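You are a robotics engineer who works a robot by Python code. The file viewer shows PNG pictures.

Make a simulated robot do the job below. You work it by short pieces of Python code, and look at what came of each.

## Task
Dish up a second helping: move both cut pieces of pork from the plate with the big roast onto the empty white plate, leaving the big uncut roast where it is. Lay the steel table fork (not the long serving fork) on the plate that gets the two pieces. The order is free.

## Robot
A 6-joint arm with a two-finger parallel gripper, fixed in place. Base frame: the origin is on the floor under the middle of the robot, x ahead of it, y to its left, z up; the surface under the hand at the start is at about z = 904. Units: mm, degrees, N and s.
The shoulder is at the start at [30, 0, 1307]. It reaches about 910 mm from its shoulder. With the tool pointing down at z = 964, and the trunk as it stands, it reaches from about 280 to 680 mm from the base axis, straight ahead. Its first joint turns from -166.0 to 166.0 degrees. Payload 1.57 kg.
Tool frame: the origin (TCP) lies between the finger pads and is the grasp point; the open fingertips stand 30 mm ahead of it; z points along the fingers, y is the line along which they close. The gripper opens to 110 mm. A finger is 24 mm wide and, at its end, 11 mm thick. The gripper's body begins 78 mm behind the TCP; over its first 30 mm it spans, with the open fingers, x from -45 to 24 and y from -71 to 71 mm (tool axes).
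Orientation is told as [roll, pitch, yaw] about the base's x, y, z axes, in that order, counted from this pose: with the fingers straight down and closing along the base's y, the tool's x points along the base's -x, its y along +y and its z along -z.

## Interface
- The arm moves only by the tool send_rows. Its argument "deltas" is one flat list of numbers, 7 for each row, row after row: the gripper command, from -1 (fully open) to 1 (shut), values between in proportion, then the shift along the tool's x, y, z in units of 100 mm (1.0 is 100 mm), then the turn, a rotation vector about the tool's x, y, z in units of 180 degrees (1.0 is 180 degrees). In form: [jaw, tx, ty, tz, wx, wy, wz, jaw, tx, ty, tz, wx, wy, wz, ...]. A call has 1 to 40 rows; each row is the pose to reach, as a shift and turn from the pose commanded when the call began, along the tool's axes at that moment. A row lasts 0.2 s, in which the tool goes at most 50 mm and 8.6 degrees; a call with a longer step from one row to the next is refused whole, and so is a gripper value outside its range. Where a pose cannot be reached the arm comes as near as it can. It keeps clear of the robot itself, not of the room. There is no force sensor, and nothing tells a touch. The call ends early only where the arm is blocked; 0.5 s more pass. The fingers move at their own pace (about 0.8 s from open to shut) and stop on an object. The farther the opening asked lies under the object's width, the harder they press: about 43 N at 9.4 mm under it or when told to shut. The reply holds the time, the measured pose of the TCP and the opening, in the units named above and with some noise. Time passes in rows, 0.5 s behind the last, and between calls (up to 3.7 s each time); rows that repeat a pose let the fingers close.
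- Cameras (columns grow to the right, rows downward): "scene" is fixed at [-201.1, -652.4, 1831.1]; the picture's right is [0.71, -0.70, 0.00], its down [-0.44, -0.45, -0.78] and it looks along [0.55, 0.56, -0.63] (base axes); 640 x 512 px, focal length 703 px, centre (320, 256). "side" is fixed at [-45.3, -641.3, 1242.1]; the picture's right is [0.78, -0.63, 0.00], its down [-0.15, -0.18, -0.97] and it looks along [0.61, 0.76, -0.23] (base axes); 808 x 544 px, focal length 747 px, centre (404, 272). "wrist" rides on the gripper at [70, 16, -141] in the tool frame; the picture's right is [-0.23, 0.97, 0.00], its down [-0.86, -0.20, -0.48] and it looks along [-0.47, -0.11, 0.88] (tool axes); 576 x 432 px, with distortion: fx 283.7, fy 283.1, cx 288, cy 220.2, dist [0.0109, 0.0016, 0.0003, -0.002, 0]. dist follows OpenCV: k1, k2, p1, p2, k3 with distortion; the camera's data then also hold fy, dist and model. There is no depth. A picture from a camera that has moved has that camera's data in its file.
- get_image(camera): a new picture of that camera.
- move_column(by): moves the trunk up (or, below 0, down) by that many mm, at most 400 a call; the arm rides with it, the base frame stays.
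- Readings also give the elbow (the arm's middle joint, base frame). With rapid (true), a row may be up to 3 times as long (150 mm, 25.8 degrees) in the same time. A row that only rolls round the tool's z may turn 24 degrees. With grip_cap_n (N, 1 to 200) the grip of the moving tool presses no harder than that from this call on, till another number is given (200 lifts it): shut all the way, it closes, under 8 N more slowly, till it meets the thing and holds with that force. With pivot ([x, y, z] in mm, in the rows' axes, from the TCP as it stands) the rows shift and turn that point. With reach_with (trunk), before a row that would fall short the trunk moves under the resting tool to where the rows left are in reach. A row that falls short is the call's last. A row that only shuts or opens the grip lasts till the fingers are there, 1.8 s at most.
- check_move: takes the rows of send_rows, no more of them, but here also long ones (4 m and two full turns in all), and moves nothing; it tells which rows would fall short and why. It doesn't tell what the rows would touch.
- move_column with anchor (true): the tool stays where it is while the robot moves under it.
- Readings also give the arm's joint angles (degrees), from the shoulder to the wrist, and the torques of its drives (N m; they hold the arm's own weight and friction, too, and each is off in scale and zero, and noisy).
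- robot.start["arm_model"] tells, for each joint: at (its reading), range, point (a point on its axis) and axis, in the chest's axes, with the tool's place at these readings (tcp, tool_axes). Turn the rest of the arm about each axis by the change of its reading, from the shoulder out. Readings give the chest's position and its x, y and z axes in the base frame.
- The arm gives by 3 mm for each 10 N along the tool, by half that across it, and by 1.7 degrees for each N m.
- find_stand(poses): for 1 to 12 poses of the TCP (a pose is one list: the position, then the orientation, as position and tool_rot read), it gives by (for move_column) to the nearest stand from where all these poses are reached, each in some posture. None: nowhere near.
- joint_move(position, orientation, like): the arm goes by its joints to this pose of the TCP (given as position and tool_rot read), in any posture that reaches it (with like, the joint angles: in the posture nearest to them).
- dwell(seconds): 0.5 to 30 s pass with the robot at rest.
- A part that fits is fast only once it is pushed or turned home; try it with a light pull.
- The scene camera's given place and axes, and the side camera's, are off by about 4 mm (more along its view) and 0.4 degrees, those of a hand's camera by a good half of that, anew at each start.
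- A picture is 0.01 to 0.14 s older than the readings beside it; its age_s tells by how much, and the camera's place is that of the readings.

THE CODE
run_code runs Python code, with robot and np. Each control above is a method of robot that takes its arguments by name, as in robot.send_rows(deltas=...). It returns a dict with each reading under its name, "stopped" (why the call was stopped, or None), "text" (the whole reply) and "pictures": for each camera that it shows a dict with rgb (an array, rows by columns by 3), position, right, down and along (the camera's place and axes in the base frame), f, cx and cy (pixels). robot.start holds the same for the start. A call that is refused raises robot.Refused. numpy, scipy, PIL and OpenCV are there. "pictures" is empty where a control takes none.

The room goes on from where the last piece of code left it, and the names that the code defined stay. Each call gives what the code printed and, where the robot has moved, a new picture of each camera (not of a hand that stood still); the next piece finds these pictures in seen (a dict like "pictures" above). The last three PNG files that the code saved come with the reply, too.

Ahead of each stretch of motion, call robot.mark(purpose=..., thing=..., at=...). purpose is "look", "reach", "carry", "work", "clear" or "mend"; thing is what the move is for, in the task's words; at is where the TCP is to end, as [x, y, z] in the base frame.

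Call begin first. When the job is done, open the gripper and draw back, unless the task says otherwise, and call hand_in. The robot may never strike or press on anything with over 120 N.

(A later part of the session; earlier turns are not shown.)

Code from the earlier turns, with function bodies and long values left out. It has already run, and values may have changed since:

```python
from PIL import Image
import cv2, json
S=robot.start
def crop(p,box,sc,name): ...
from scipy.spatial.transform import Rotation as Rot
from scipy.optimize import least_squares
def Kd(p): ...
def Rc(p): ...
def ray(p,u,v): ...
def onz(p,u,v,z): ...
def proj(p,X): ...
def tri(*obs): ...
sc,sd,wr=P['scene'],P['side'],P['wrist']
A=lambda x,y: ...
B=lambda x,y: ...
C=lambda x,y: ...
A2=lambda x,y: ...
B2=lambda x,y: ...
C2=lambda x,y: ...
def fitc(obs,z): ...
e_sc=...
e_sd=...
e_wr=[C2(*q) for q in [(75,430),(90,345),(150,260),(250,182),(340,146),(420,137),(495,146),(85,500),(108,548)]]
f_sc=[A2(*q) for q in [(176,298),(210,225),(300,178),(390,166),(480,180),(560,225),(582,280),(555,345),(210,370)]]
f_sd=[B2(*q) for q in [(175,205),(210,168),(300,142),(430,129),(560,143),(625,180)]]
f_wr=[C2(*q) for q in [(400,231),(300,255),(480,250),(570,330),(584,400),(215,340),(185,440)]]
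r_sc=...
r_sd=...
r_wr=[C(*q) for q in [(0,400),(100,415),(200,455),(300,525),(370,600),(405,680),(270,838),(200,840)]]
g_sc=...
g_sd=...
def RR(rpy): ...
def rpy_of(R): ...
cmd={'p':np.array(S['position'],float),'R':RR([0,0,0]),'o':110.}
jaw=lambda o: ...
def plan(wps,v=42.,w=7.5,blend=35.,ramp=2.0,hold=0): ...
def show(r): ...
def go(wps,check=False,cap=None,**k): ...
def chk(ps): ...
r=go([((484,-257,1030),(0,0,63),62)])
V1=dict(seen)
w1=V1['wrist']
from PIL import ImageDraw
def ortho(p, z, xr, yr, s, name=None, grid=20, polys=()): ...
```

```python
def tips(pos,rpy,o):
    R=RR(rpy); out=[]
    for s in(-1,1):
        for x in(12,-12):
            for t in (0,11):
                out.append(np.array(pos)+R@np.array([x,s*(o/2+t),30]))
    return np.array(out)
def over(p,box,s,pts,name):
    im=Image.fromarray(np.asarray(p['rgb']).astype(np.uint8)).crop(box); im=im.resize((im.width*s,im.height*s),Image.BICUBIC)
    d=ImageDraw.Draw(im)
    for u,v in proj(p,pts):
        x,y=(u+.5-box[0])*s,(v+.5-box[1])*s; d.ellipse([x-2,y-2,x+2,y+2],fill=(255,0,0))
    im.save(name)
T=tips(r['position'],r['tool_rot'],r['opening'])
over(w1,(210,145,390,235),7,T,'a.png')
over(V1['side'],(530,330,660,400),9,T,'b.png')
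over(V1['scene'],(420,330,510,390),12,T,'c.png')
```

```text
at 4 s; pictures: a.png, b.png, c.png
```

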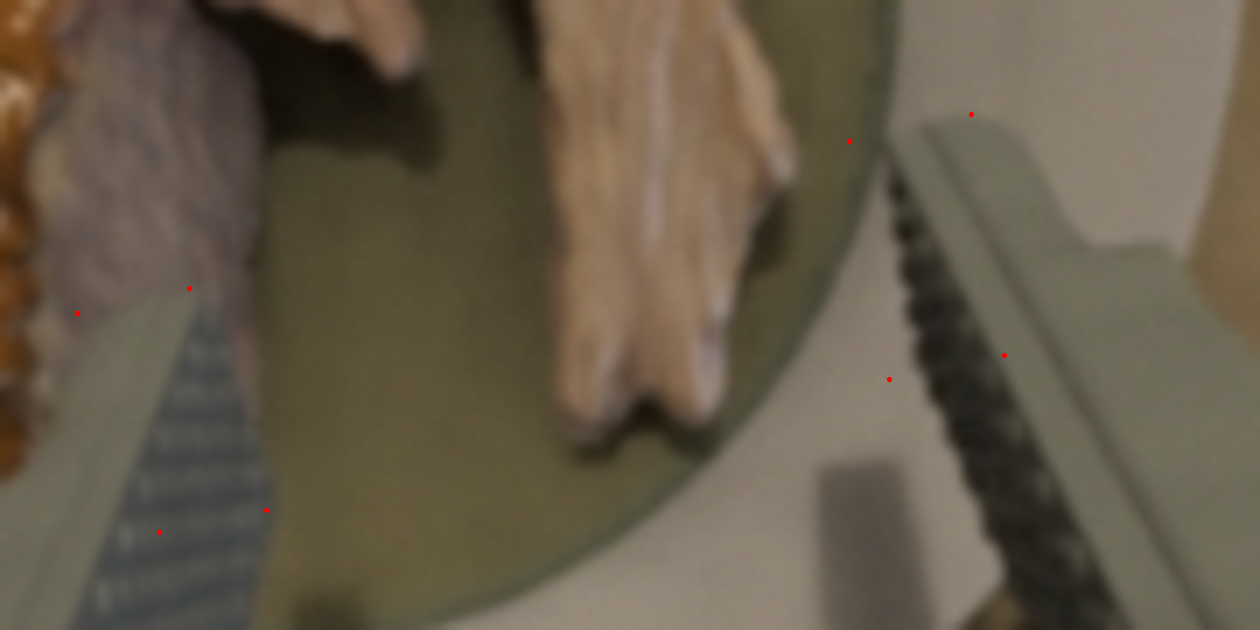

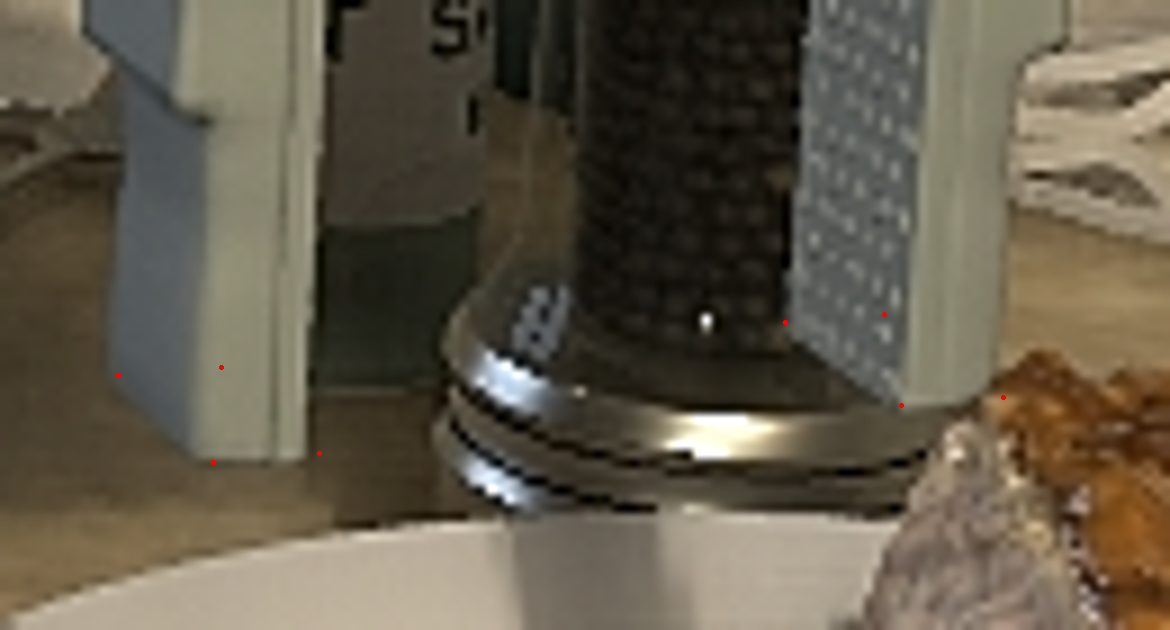

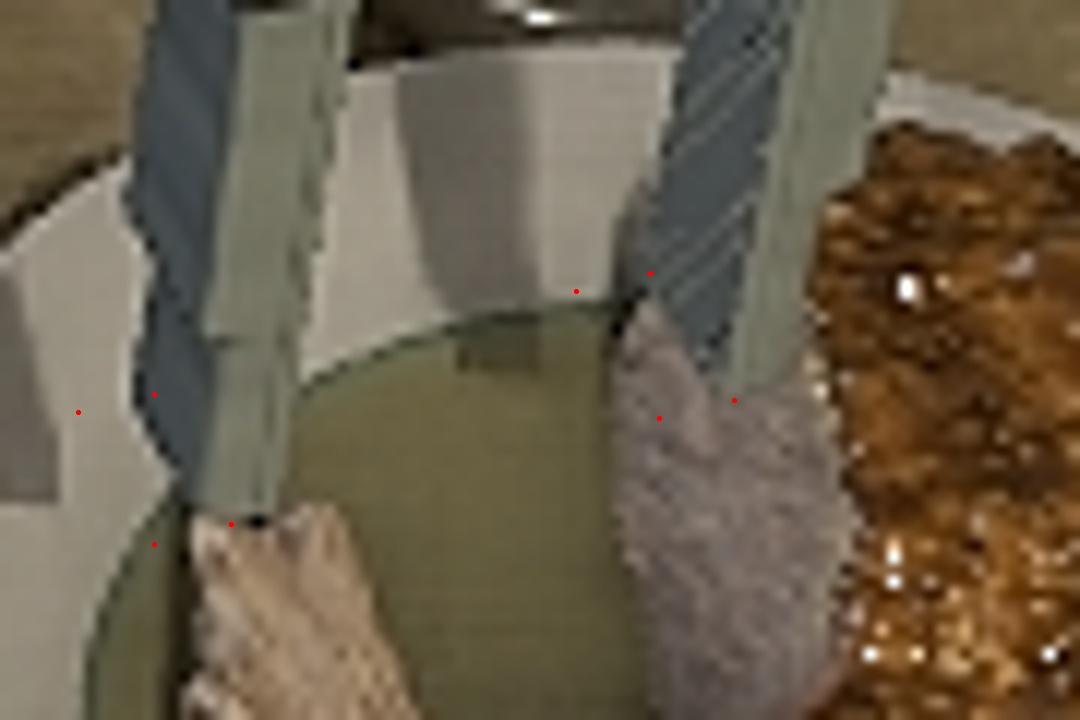

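```python
T0=tips(S['position'],S['tool_rot'],S['opening'])
over(sd,(150,125,245,175),12,T0,'a.png')
over(sc,(135,150,230,215),12,T0,'b.png')
crop(w1,(320,130,510,275),6,'c.png')
r1=r
```

```text
at 4 s; pictures: a.png, b.png, c.png
```

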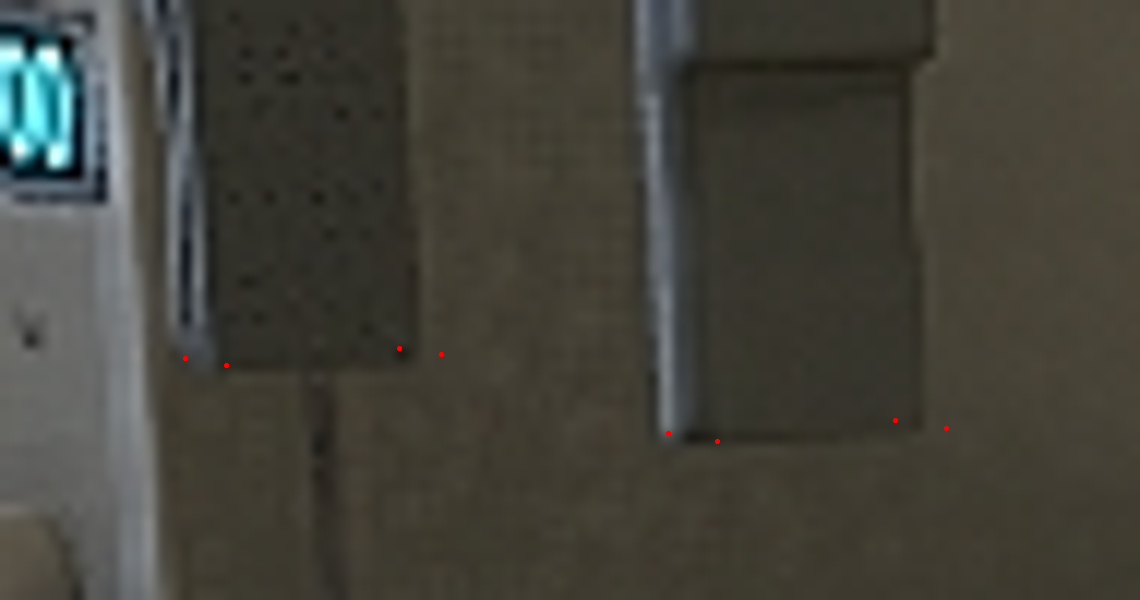

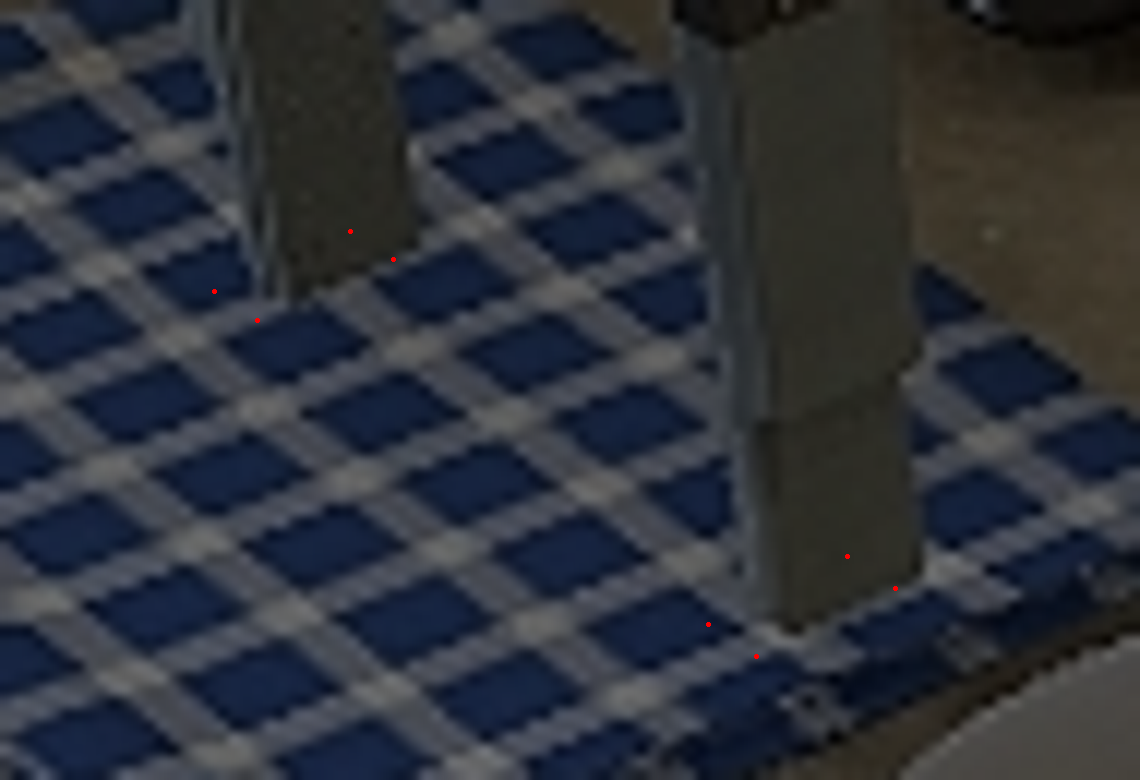

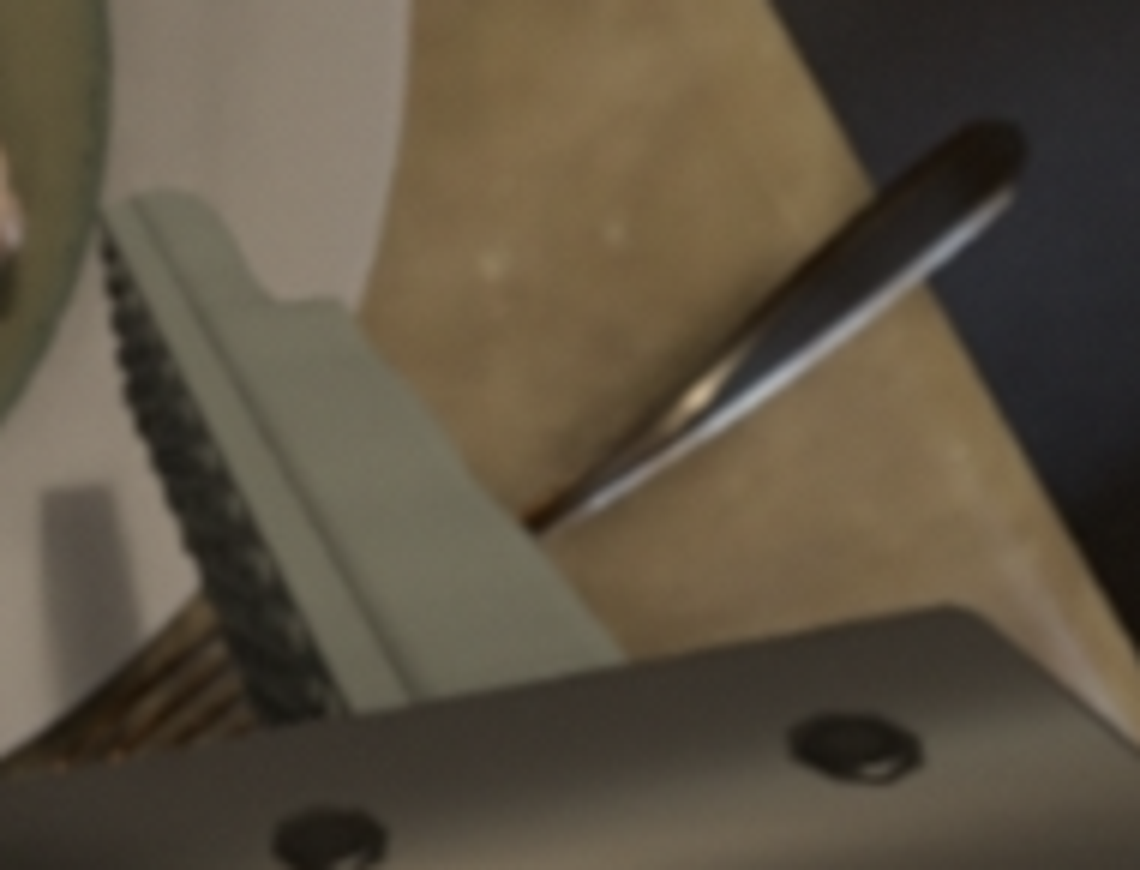

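```python
def mk(p,x0,y0,s): return lambda x,y:(p,x0+x/s-.5,y0+y/s-.5)
Wt=mk(w1,210,145,7); St=mk(sd,530,330,9); Ct=mk(sc,420,330,12); S0=mk(sd,150,125,12); C0=mk(sc,135,150,12)
Wb=mk(w1,190,70,7); Sb=mk(sd,535,400,8); Wf=mk(w1,320,130,6)
def corr(p,q):
    o=dict(p); R=Rc(p); 
    o['position']=np.array(p['position'])+R.T@q[:3]
    R2=Rot.from_rotvec(np.radians(q[3:6])).as_matrix()@R
    o['right'],o['down'],o['along']=R2; return o
def kind(p): return 2 if 'dist' in p else (0 if p['cx']==320 else 1)
fing=[(r1,-1,12,0,Wt(198,291)),(r1,-1,-12,0,Wt(277,505)),(r1,1,12,0,Wt(884,141)),
 (S,-1,12,0,C(820,260)),(S,-1,-12,0,C(863,372)),(S,1,12,0,C2(501,105)),(S,1,-12,0,C2(510,232)),
 (r1,1,12,0,St(305,460)),(r1,-1,12,0,St(903,406)),(r1,-1,-12,0,St(787,325)),
 (r1,1,12,0,Ct(277,510)),(r1,-1,12,0,Ct(722,397)),(r1,-1,-12,0,Ct(636,268)),
 (S,1,12,0,S0(213,372)),(S,1,-12,0,S0(420,362)),(S,-1,12,0,S0(660,437)),
 (S,1,12,0,C0(290,303)),(S,1,-12,0,C0(422,243)),(S,-1,12,0,C0(752,612))]
ties={'forkend':[A(82,387),B(68,346),C(222,192),Wf(1018,135)],
 'p1a':[A(467,253),Sb(188,183),Wb(838,935)],'p1b':[A(510,252),Sb(325,183),Wb(725,945)],
 'p1c':[A(462,312),Sb(168,285),Wb(922,700)],
 'p1nb':[A(577,441),Sb(560,657),Wb(650,140)],
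 'p2l':[A(585,328),Sb(605,325),Wb(540,585)],
 'p2r':[A(706,348),Sb(1050,315),Wb(140,335)]}
# edge points of rim and gravy in the new wrist picture
g=cv2.GaussianBlur(np.asarray(w1['rgb']).astype(np.float32),(0,0),0.8)
from scipy.ndimage import map_coordinates
def edgepts(p,c,z,rad,angs,span=8,img=None):
    g=cv2.GaussianBlur(np.asarray(p['rgb']).astype(np.float32),(0,0),0.7); out=[]
    for a in np.radians(angs):
        rr=np.arange(rad-span,rad+span,.2); X=np.c_[c[0]+rr*np.cos(a),c[1]+rr*np.sin(a),np.full(len(rr),z)]
        uv=proj(p,X)
        if uv.min()<2 or uv[:,0].max()>g.shape[1]-3 or uv[:,1].max()>g.shape[0]-3: continue
        v=np.array([map_coordinates(g[...,k],[uv[:,1],uv[:,0]],order=3) for k in range(3)]).T
        gr=np.linalg.norm(np.gradient(v,axis=0),axis=1); i=gr.argmax(); out.append((p,*uv[i]))
    return out
r_w1=edgepts(w1,(520,-296),932,133,list(range(-110,15,10))+list(range(140,200,10)))
g_w1=edgepts(w1,(521,-295),916,93,list(range(-210,-35,12)))
print(fitc(r_w1,932),fitc(g_w1,916))
circs={'empty':(e_sc+e_sd+e_wr,[549,299,932,132]),'efloor':(f_sc+f_sd+f_wr,[549,299,914,87]),'roast':(r_sc+r_sd+r_wr+r_w1,[521,-296,932,133]),'gravy':(g_sc+g_sd+g_w1,[521,-296,916,92])}
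def BA():
    tk=list(ties);ck=list(circs)
    x0=np.r_[np.zeros(19),np.ravel([tri(*ties[k])[0] for k in tk]),np.ravel([circs[k][1] for k in ck])]
    th=np.radians(np.arange(0,360,2.))
    def res(x):
        cache={}
        def cp(p):
            if id(p) not in cache: k=kind(p); cache[id(p)]=corr(p,x[6*k:6*k+6])
            return cache[id(p)]
        o=[x[0:18]/np.array([3,3,6,.3,.3,.3]*2+[2,2,3,.2,.2,.2]),[x[18]/2]]
        for rd,s,xx,t,(p,u,v) in fing:
            X=np.array(rd['position'])+RR(rd['tool_rot'])@np.array([xx,s*(rd['opening']/2+x[18]),30])
            o.append((proj(cp(p),X)[0]-[u,v])/1.0)
        for i,k in enumerate(tk):
            for p,u,v in ties[k]: o.append((proj(cp(p),x[19+3*i:22+3*i])[0]-[u,v])/1.5)
        b=19+3*len(tk)
        for i,k in enumerate(ck):
            c=x[b+4*i:b+4*i+4]
            for p,u,v in circs[k][0]:
                q=cp(p); X=onz(q,u,v,c[2]); d=X[:2]-c[:2]; n=d/np.linalg.norm(d)
                Y=np.r_[c[:2]+n*c[3],c[2]]; uv=proj(q,[Y,Y+np.r_[-n[1],n[0],0]]); t=uv[1]-uv[0]; t/=np.linalg.norm(t)
                e=np.array([u,v])-uv[0]; o.append([(e[0]*t[1]-e[1]*t[0])/1.2])
        return np.concatenate(o)
    s=least_squares(res,x0,loss='soft_l1',max_nfev=15); x=s.x
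    print('rms',np.sqrt(np.mean(s.fun**2))); print(x[:18].reshape(3,6).round(2),x[18])
    for i,k in enumerate(tk): print(k,x[19+3*i:22+3*i].round(1))
    b=19+3*len(tk)
    for i,k in enumerate(ck): print(k,x[b+4*i:b+4*i+4].round(1))
    return x[:18].reshape(3,6)
Q=BA()
cc=lambda p:corr(p,Q[kind(p)])
```

```text
(array([ 518.1, -291.1,  132.6]), np.float64(0.3)) (array([ 518.3, -290.9,   94.2]), np.float64(0.2))
rms 0.6079634957705504
[[-2.17  0.39  1.36  0.1   0.18 -0.2 ]
 [ 0.86 -3.13 -0.88  0.19 -0.03 -0.06]
 [-2.85  0.37 -0.11 -0.17 -0.12 -0.1 ]] 1.1719209759916065
forkend [ 340.4 -135.8  907.1]
p1a [ 495.4 -214.6  932.7]
p1b [ 508.2 -224.5  932.8]
p1c [ 467.1 -234.4  935.4]
p1nb [ 452.1 -302.7  923.1]
p2l [ 492.9 -276.   938.3]
p2r [ 503.2 -324.5  955.2]
empty [542.9 295.8 933.8 130.1]
efloor [543.7 298.5 917.3  86.4]
roast [ 518.4 -292.9  934.3  131.3]
gravy [ 517.8 -293.3  921.4   92. ]
at 4 s; pictures: none, as the robot has not moved
```

```python
def foot(c,yaw,o,t=11):
    R=RR([0,0,yaw]); out=[]
    for s in(-1,1):
        out.append([tuple((np.r_[c[:2],0]+R@np.array([x,s*(o/2+tt),0]))[:2]) for x,tt in[(12,0),(-12,0),(-12,t),(12,t)]])
    return out
ortho(cc(w1),937,(420,560),(-350,-190),7,'a.png',polys=foot((475,-250),65,44))
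ortho(cc(wr),930,(420,600),(-360,-180),5,'b.png',polys=foot((475,-250),65,44))
ortho(cc(sc),921,(420,600),(-360,-180),5,'c.png',polys=foot((475,-250),65,44))
```

```text
at 4 s; pictures: a.png, b.png, c.png
```

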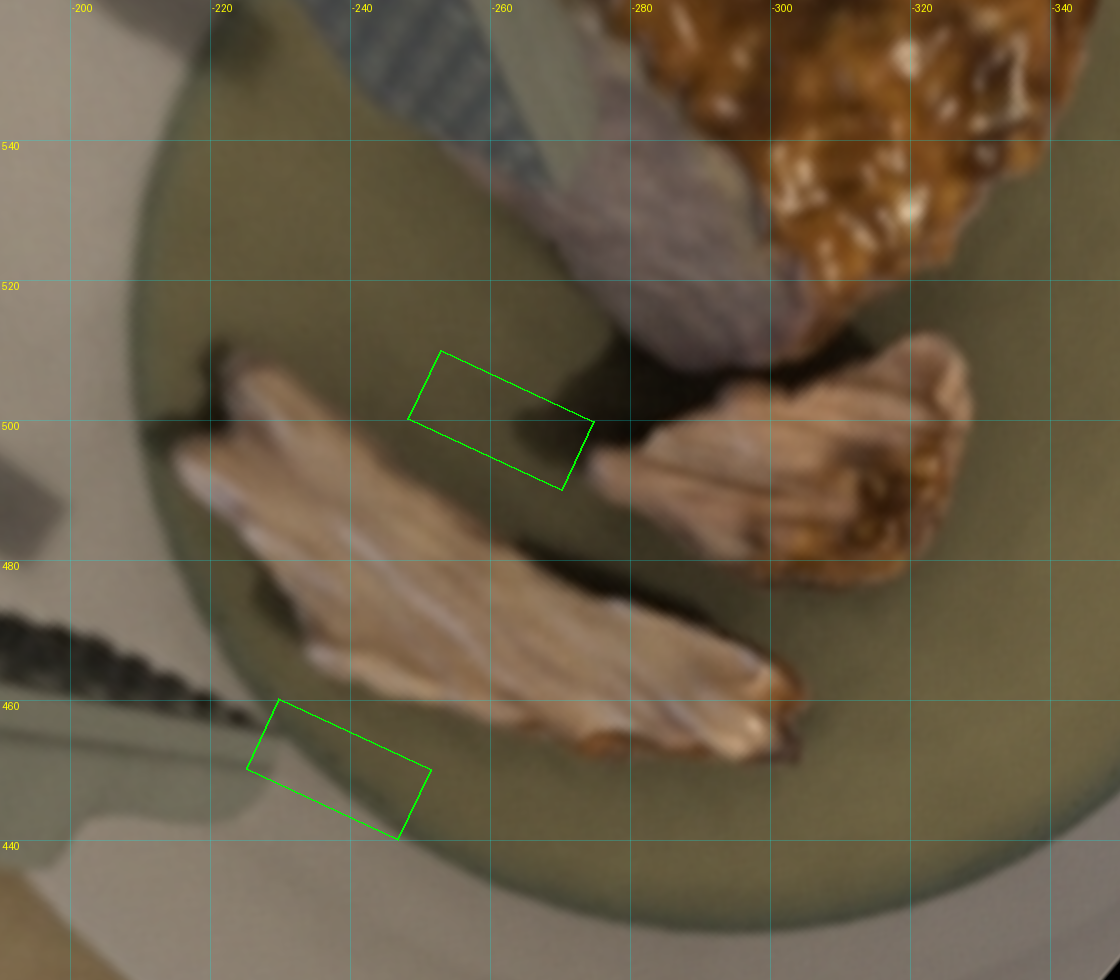

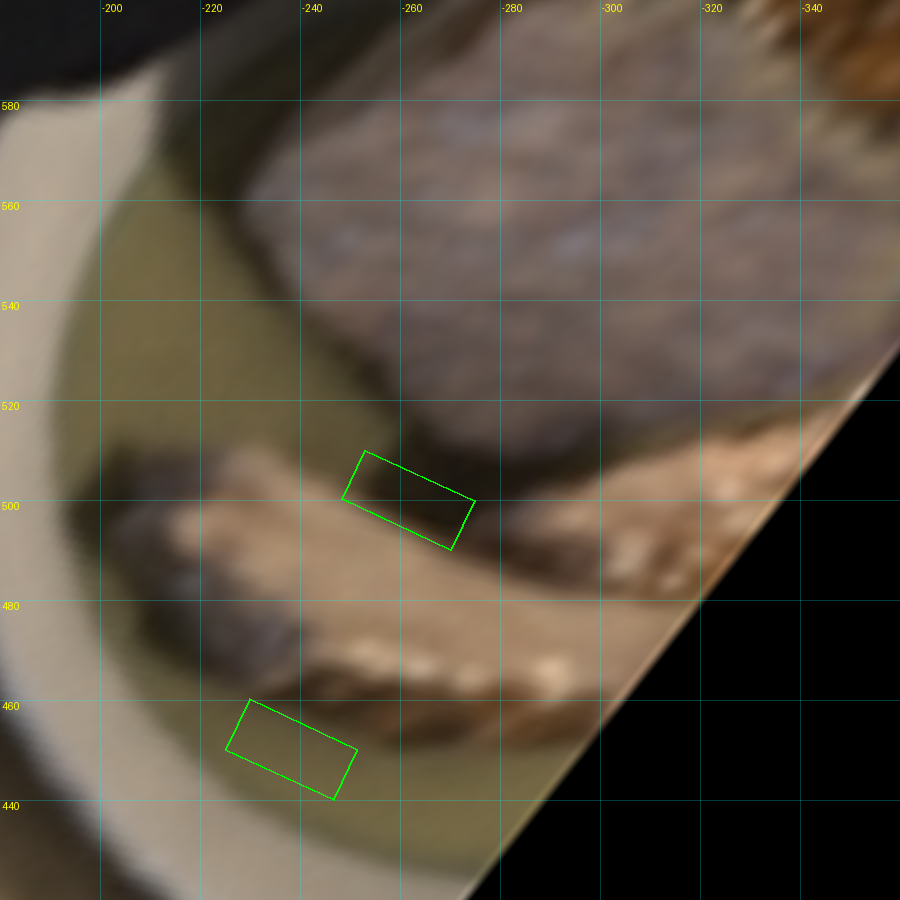

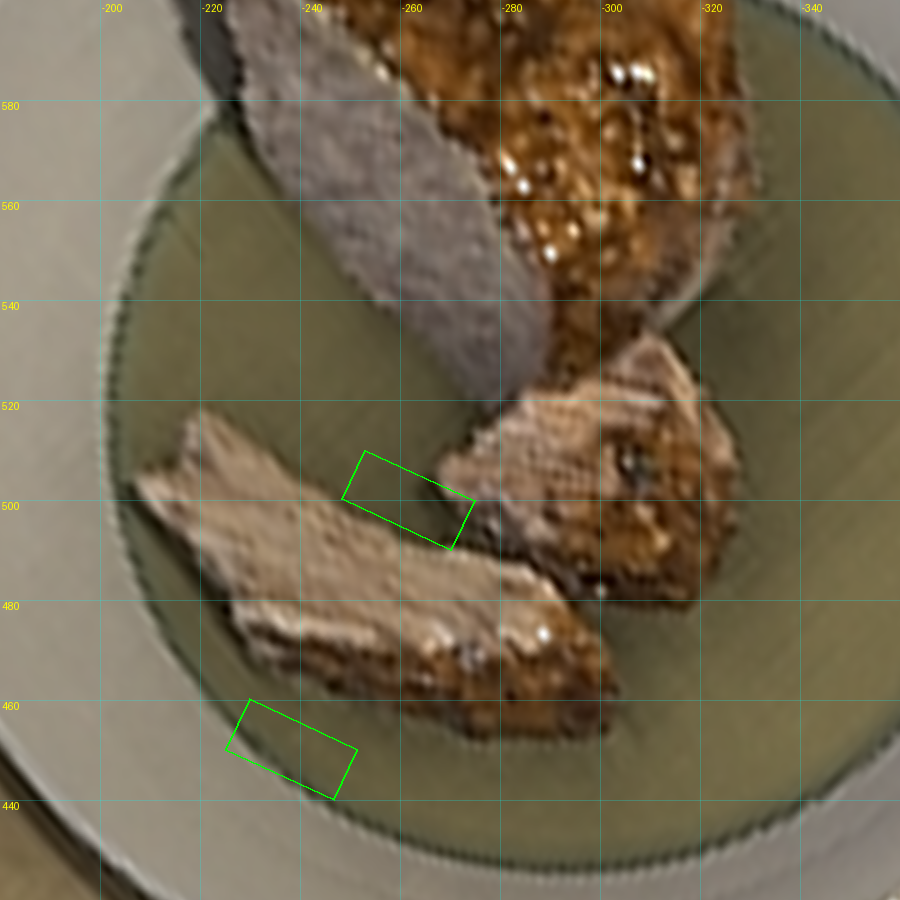

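```python
cmd['p']=cmd['p']+np.array([0.6,0.8,-0.4])
robot.mark(purpose='reach',thing='long cut piece of pork',at=[475,-249,953])
r=go([((475,-249,990),(0,0,65),40,25),((475,-249,953),(0,0,65),40,16)])
```

```text
{'t': 5.8, 'position': [474.6, -248.0, 953.1], 'tool_rot': [0.1, 0.2, 65.2], 'opening': 39.8, 'joint angles': [29.2, 59.8, 0.0, 88.9, -9.5, 36.5, -103.5], 'joint torques': [-0.97, -19.33, 0.89, -4.62, 0.04, 0.05, 0.05], 'stopped': None}
rows 6 err [-0.4  1.   0.1]
at 6 s; pictures: scene, wrist, side
```

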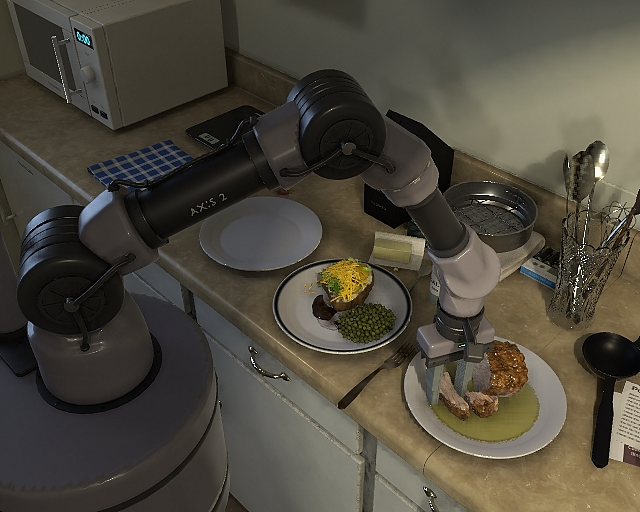

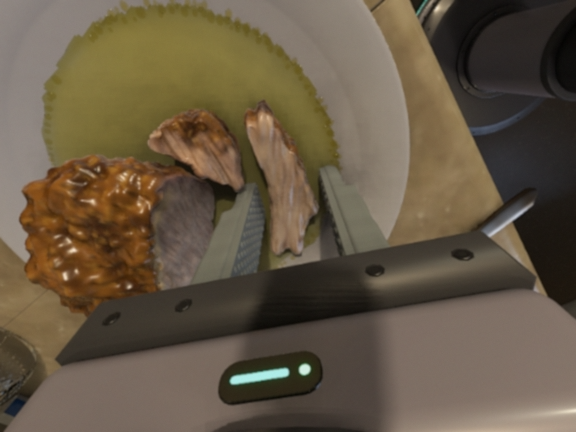

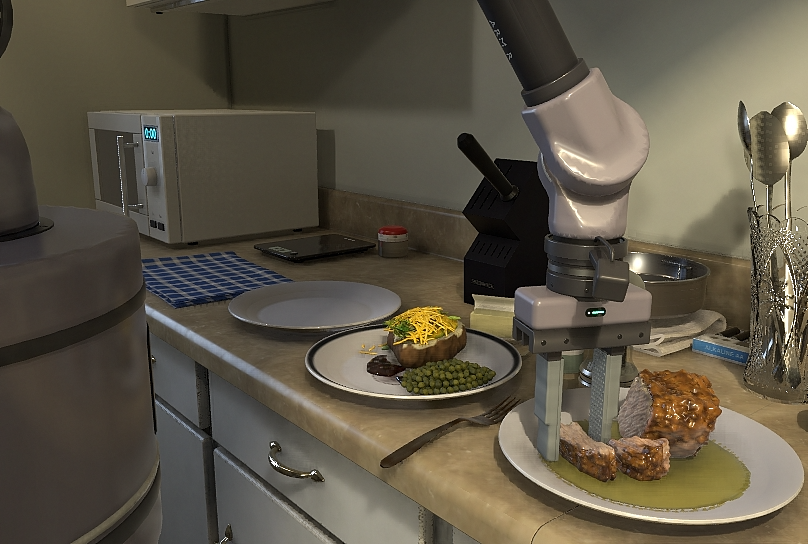

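```python
V2=dict(seen); r2=r
crop(V2['side'],(490,390,770,530),5,'a.png')
crop(V2['wrist'],(130,80,390,280),5,'b.png')
```

```text
at 6 s; pictures: a.png, b.png
```

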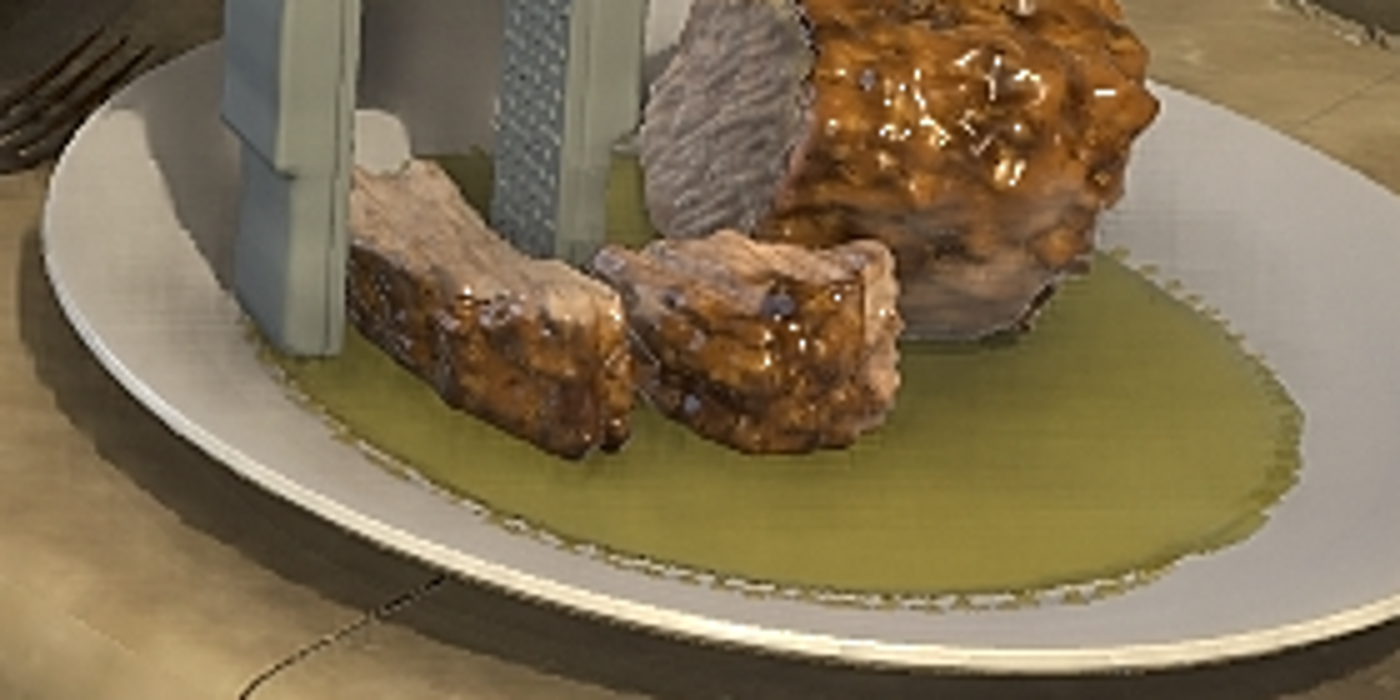

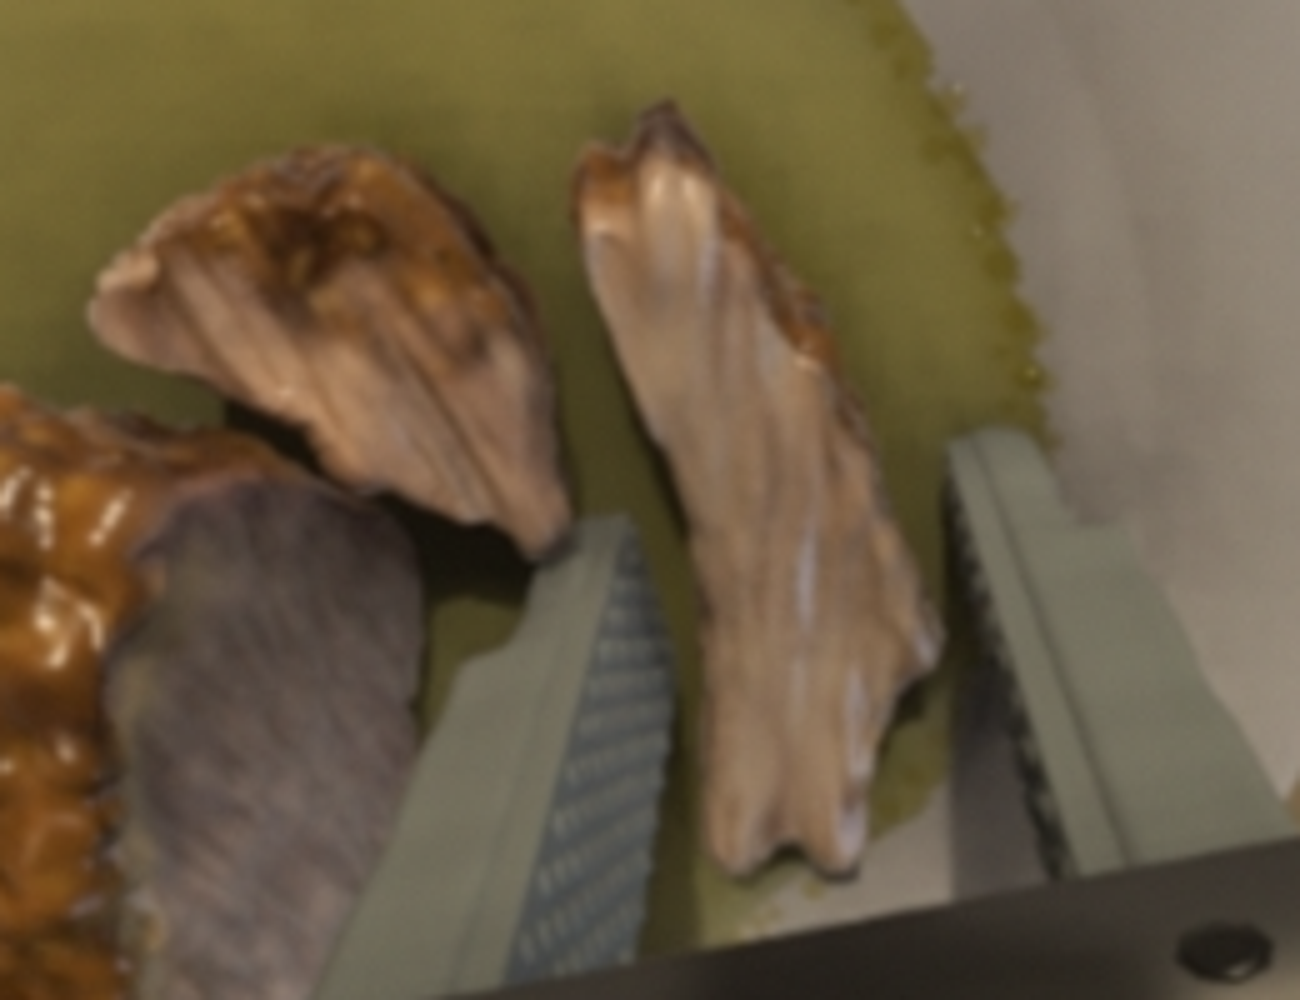

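```python
def grip(o,cap=None,n=1):
    kw={} if cap is None else {'grip_cap_n':cap}
    r=robot.send_rows(deltas=[jaw(o),0,0,0,0,0,0]*n,**kw); cmd['o']=o; show(r); return r
r=grip(0,cap=12)
if 15<r['opening']<36:
    robot.mark(purpose='carry',thing='long cut piece of pork',at=[560,320,952])
    r=go([((475,-249,975),(0,0,65),0,12),((475,-249,1030),(0,0,65),0,25)])
```

```text
{'t': 11.1, 'position': [475.0, -248.4, 952.7], 'tool_rot': [0.1, 0.1, 65.2], 'opening': 25.4, 'joint angles': [29.2, 59.9, 0.0, 88.7, -9.5, 36.6, -103.6], 'joint torques': [-0.88, -19.5, 0.78, -5.11, -0.01, 0.1, 0.04], 'stopped': None}
{'t': 13.8, 'position': [475.5, -249.3, 1030.4], 'tool_rot': [-0.1, 0.0, 65.0], 'opening': 16.6, 'joint angles': [29.3, 50.0, 0.0, 91.7, -11.6, 44.5, -105.8], 'joint torques': [-0.93, -18.44, 1.03, -5.99, 0.0, 0.12, -0.03], 'stopped': None}
rows 7 err [ 0.5 -0.3  0.4]
at 14 s; pictures: scene, wrist, side
```

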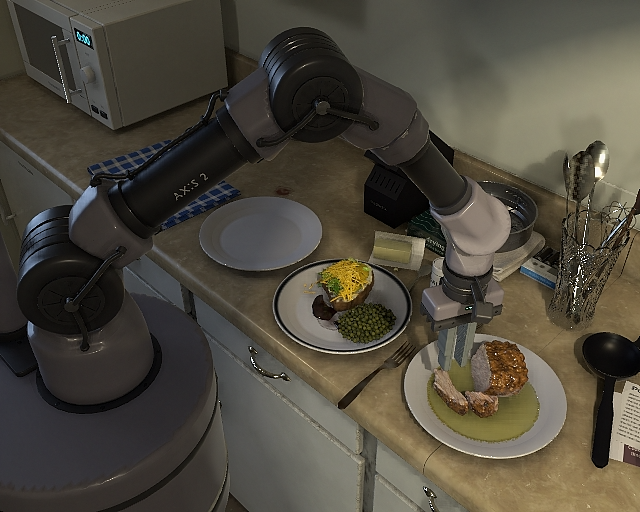

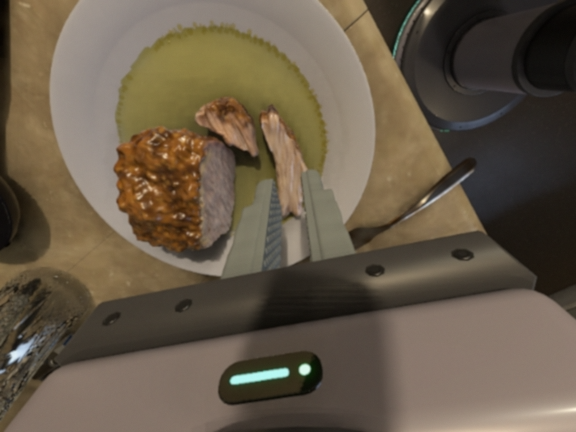

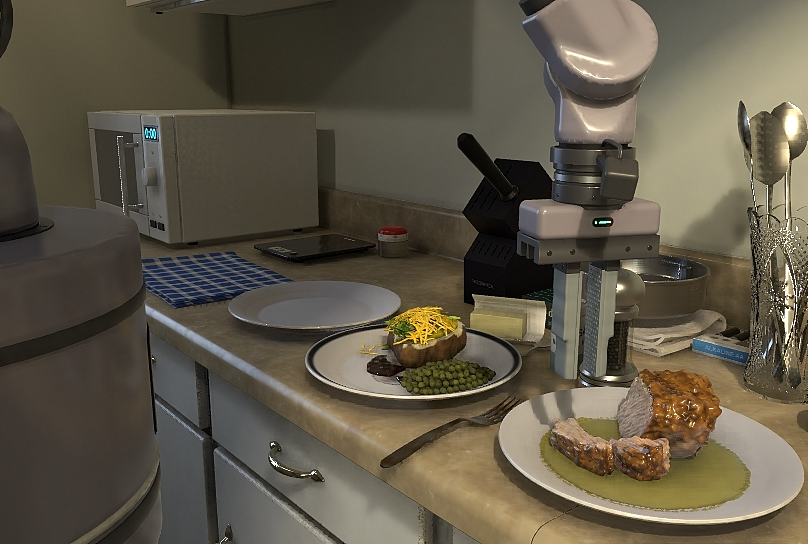

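```python
V3=dict(seen); r3=r
print(r['text'])
crop(V3['side'],(535,400,695,500),8,'a.png')
ortho(cc(V3['wrist']),937,(420,560),(-350,-190),7,'b.png',polys=foot((475,-249),65,40))
crop(V3['scene'],(415,350,515,430),12,'c.png')
```

```text
t: 13.8
position: [475.5, -249.3, 1030.4]
tool_rot: [-0.1, 0.0, 65.0]
opening: 16.6
joint angles: [29.3, 50.0, 0.0, 91.7, -11.6, 44.5, -105.8]
joint torques: [-0.93, -18.44, 1.03, -5.99, 0.0, 0.12, -0.03]
elbow: [278.0, -139.9, 1499.4]
joints allow a turn about the tool's z of: [270.0, -60.0]
trunk travel left (down, up): [-300.0, 290.0]
chest position: [0.6, -0.3, 1307.7]
chest axes: [[1.0, 0.0, 0.0], [0.0, 1.0, 0.0], [0.0, 0.0, 1.0]]
at 14 s; pictures: a.png, b.png, c.png
```

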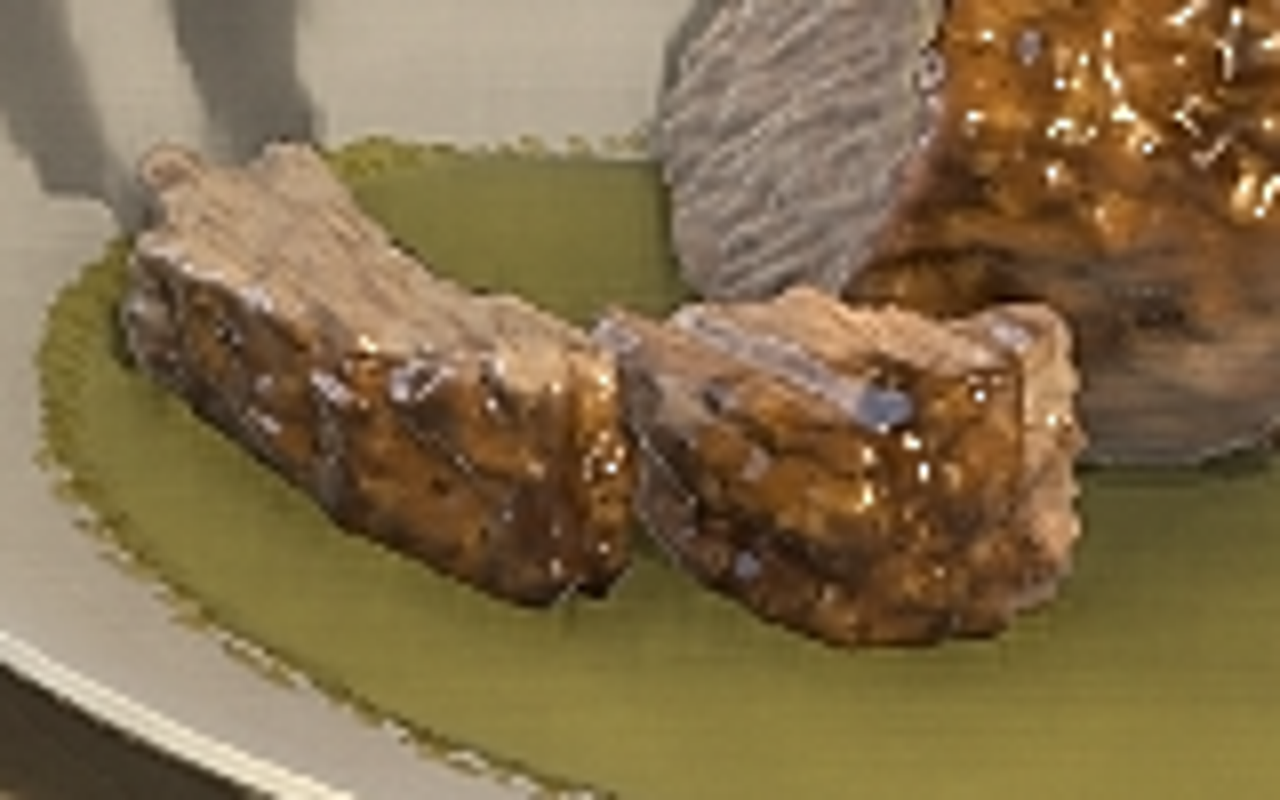

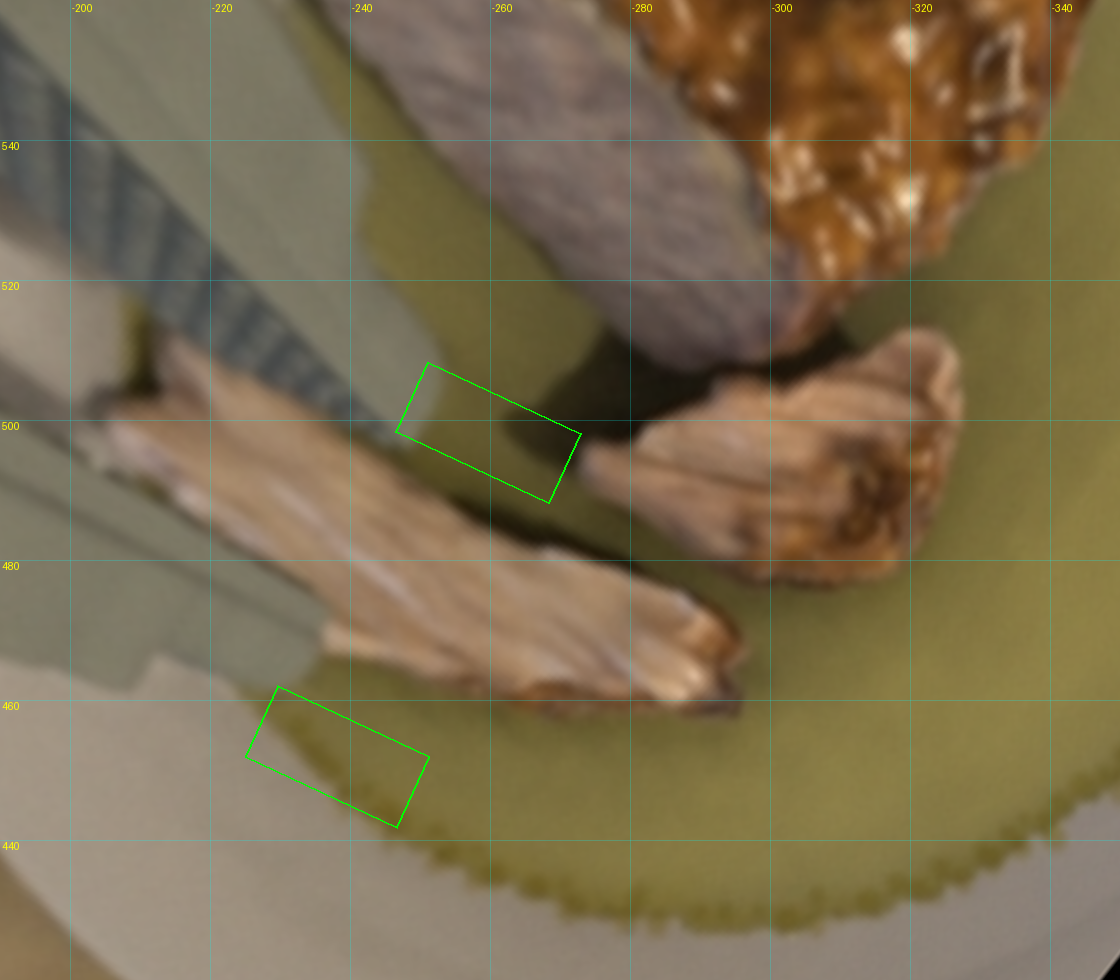

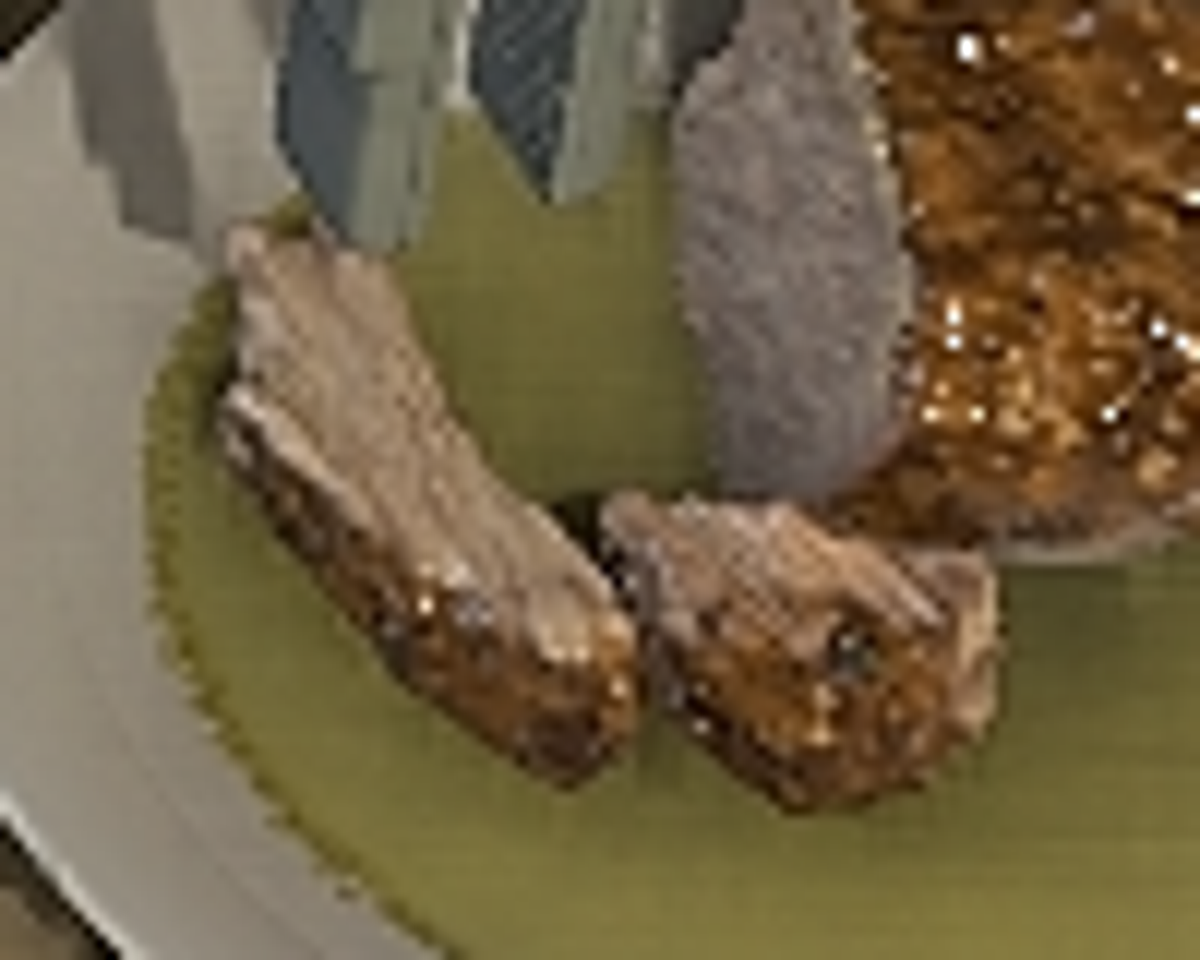

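```python
q=robot.get_image(camera='wrist'); show(q); w3=q['pictures']['wrist']
q2=robot.get_image(camera='side'); show(q2)
crop(w3,(180,80,360,260),6,'a.png')
crop(q2['pictures']['side'],(520,330,700,500),6,'b.png')
```

```text
{'t': None, 'position': None, 'tool_rot': None, 'opening': None, 'joint angles': None, 'joint torques': None, 'stopped': None}
{'t': None, 'position': None, 'tool_rot': None, 'opening': None, 'joint angles': None, 'joint torques': None, 'stopped': None}
at 14 s; pictures: a.png, b.png
```

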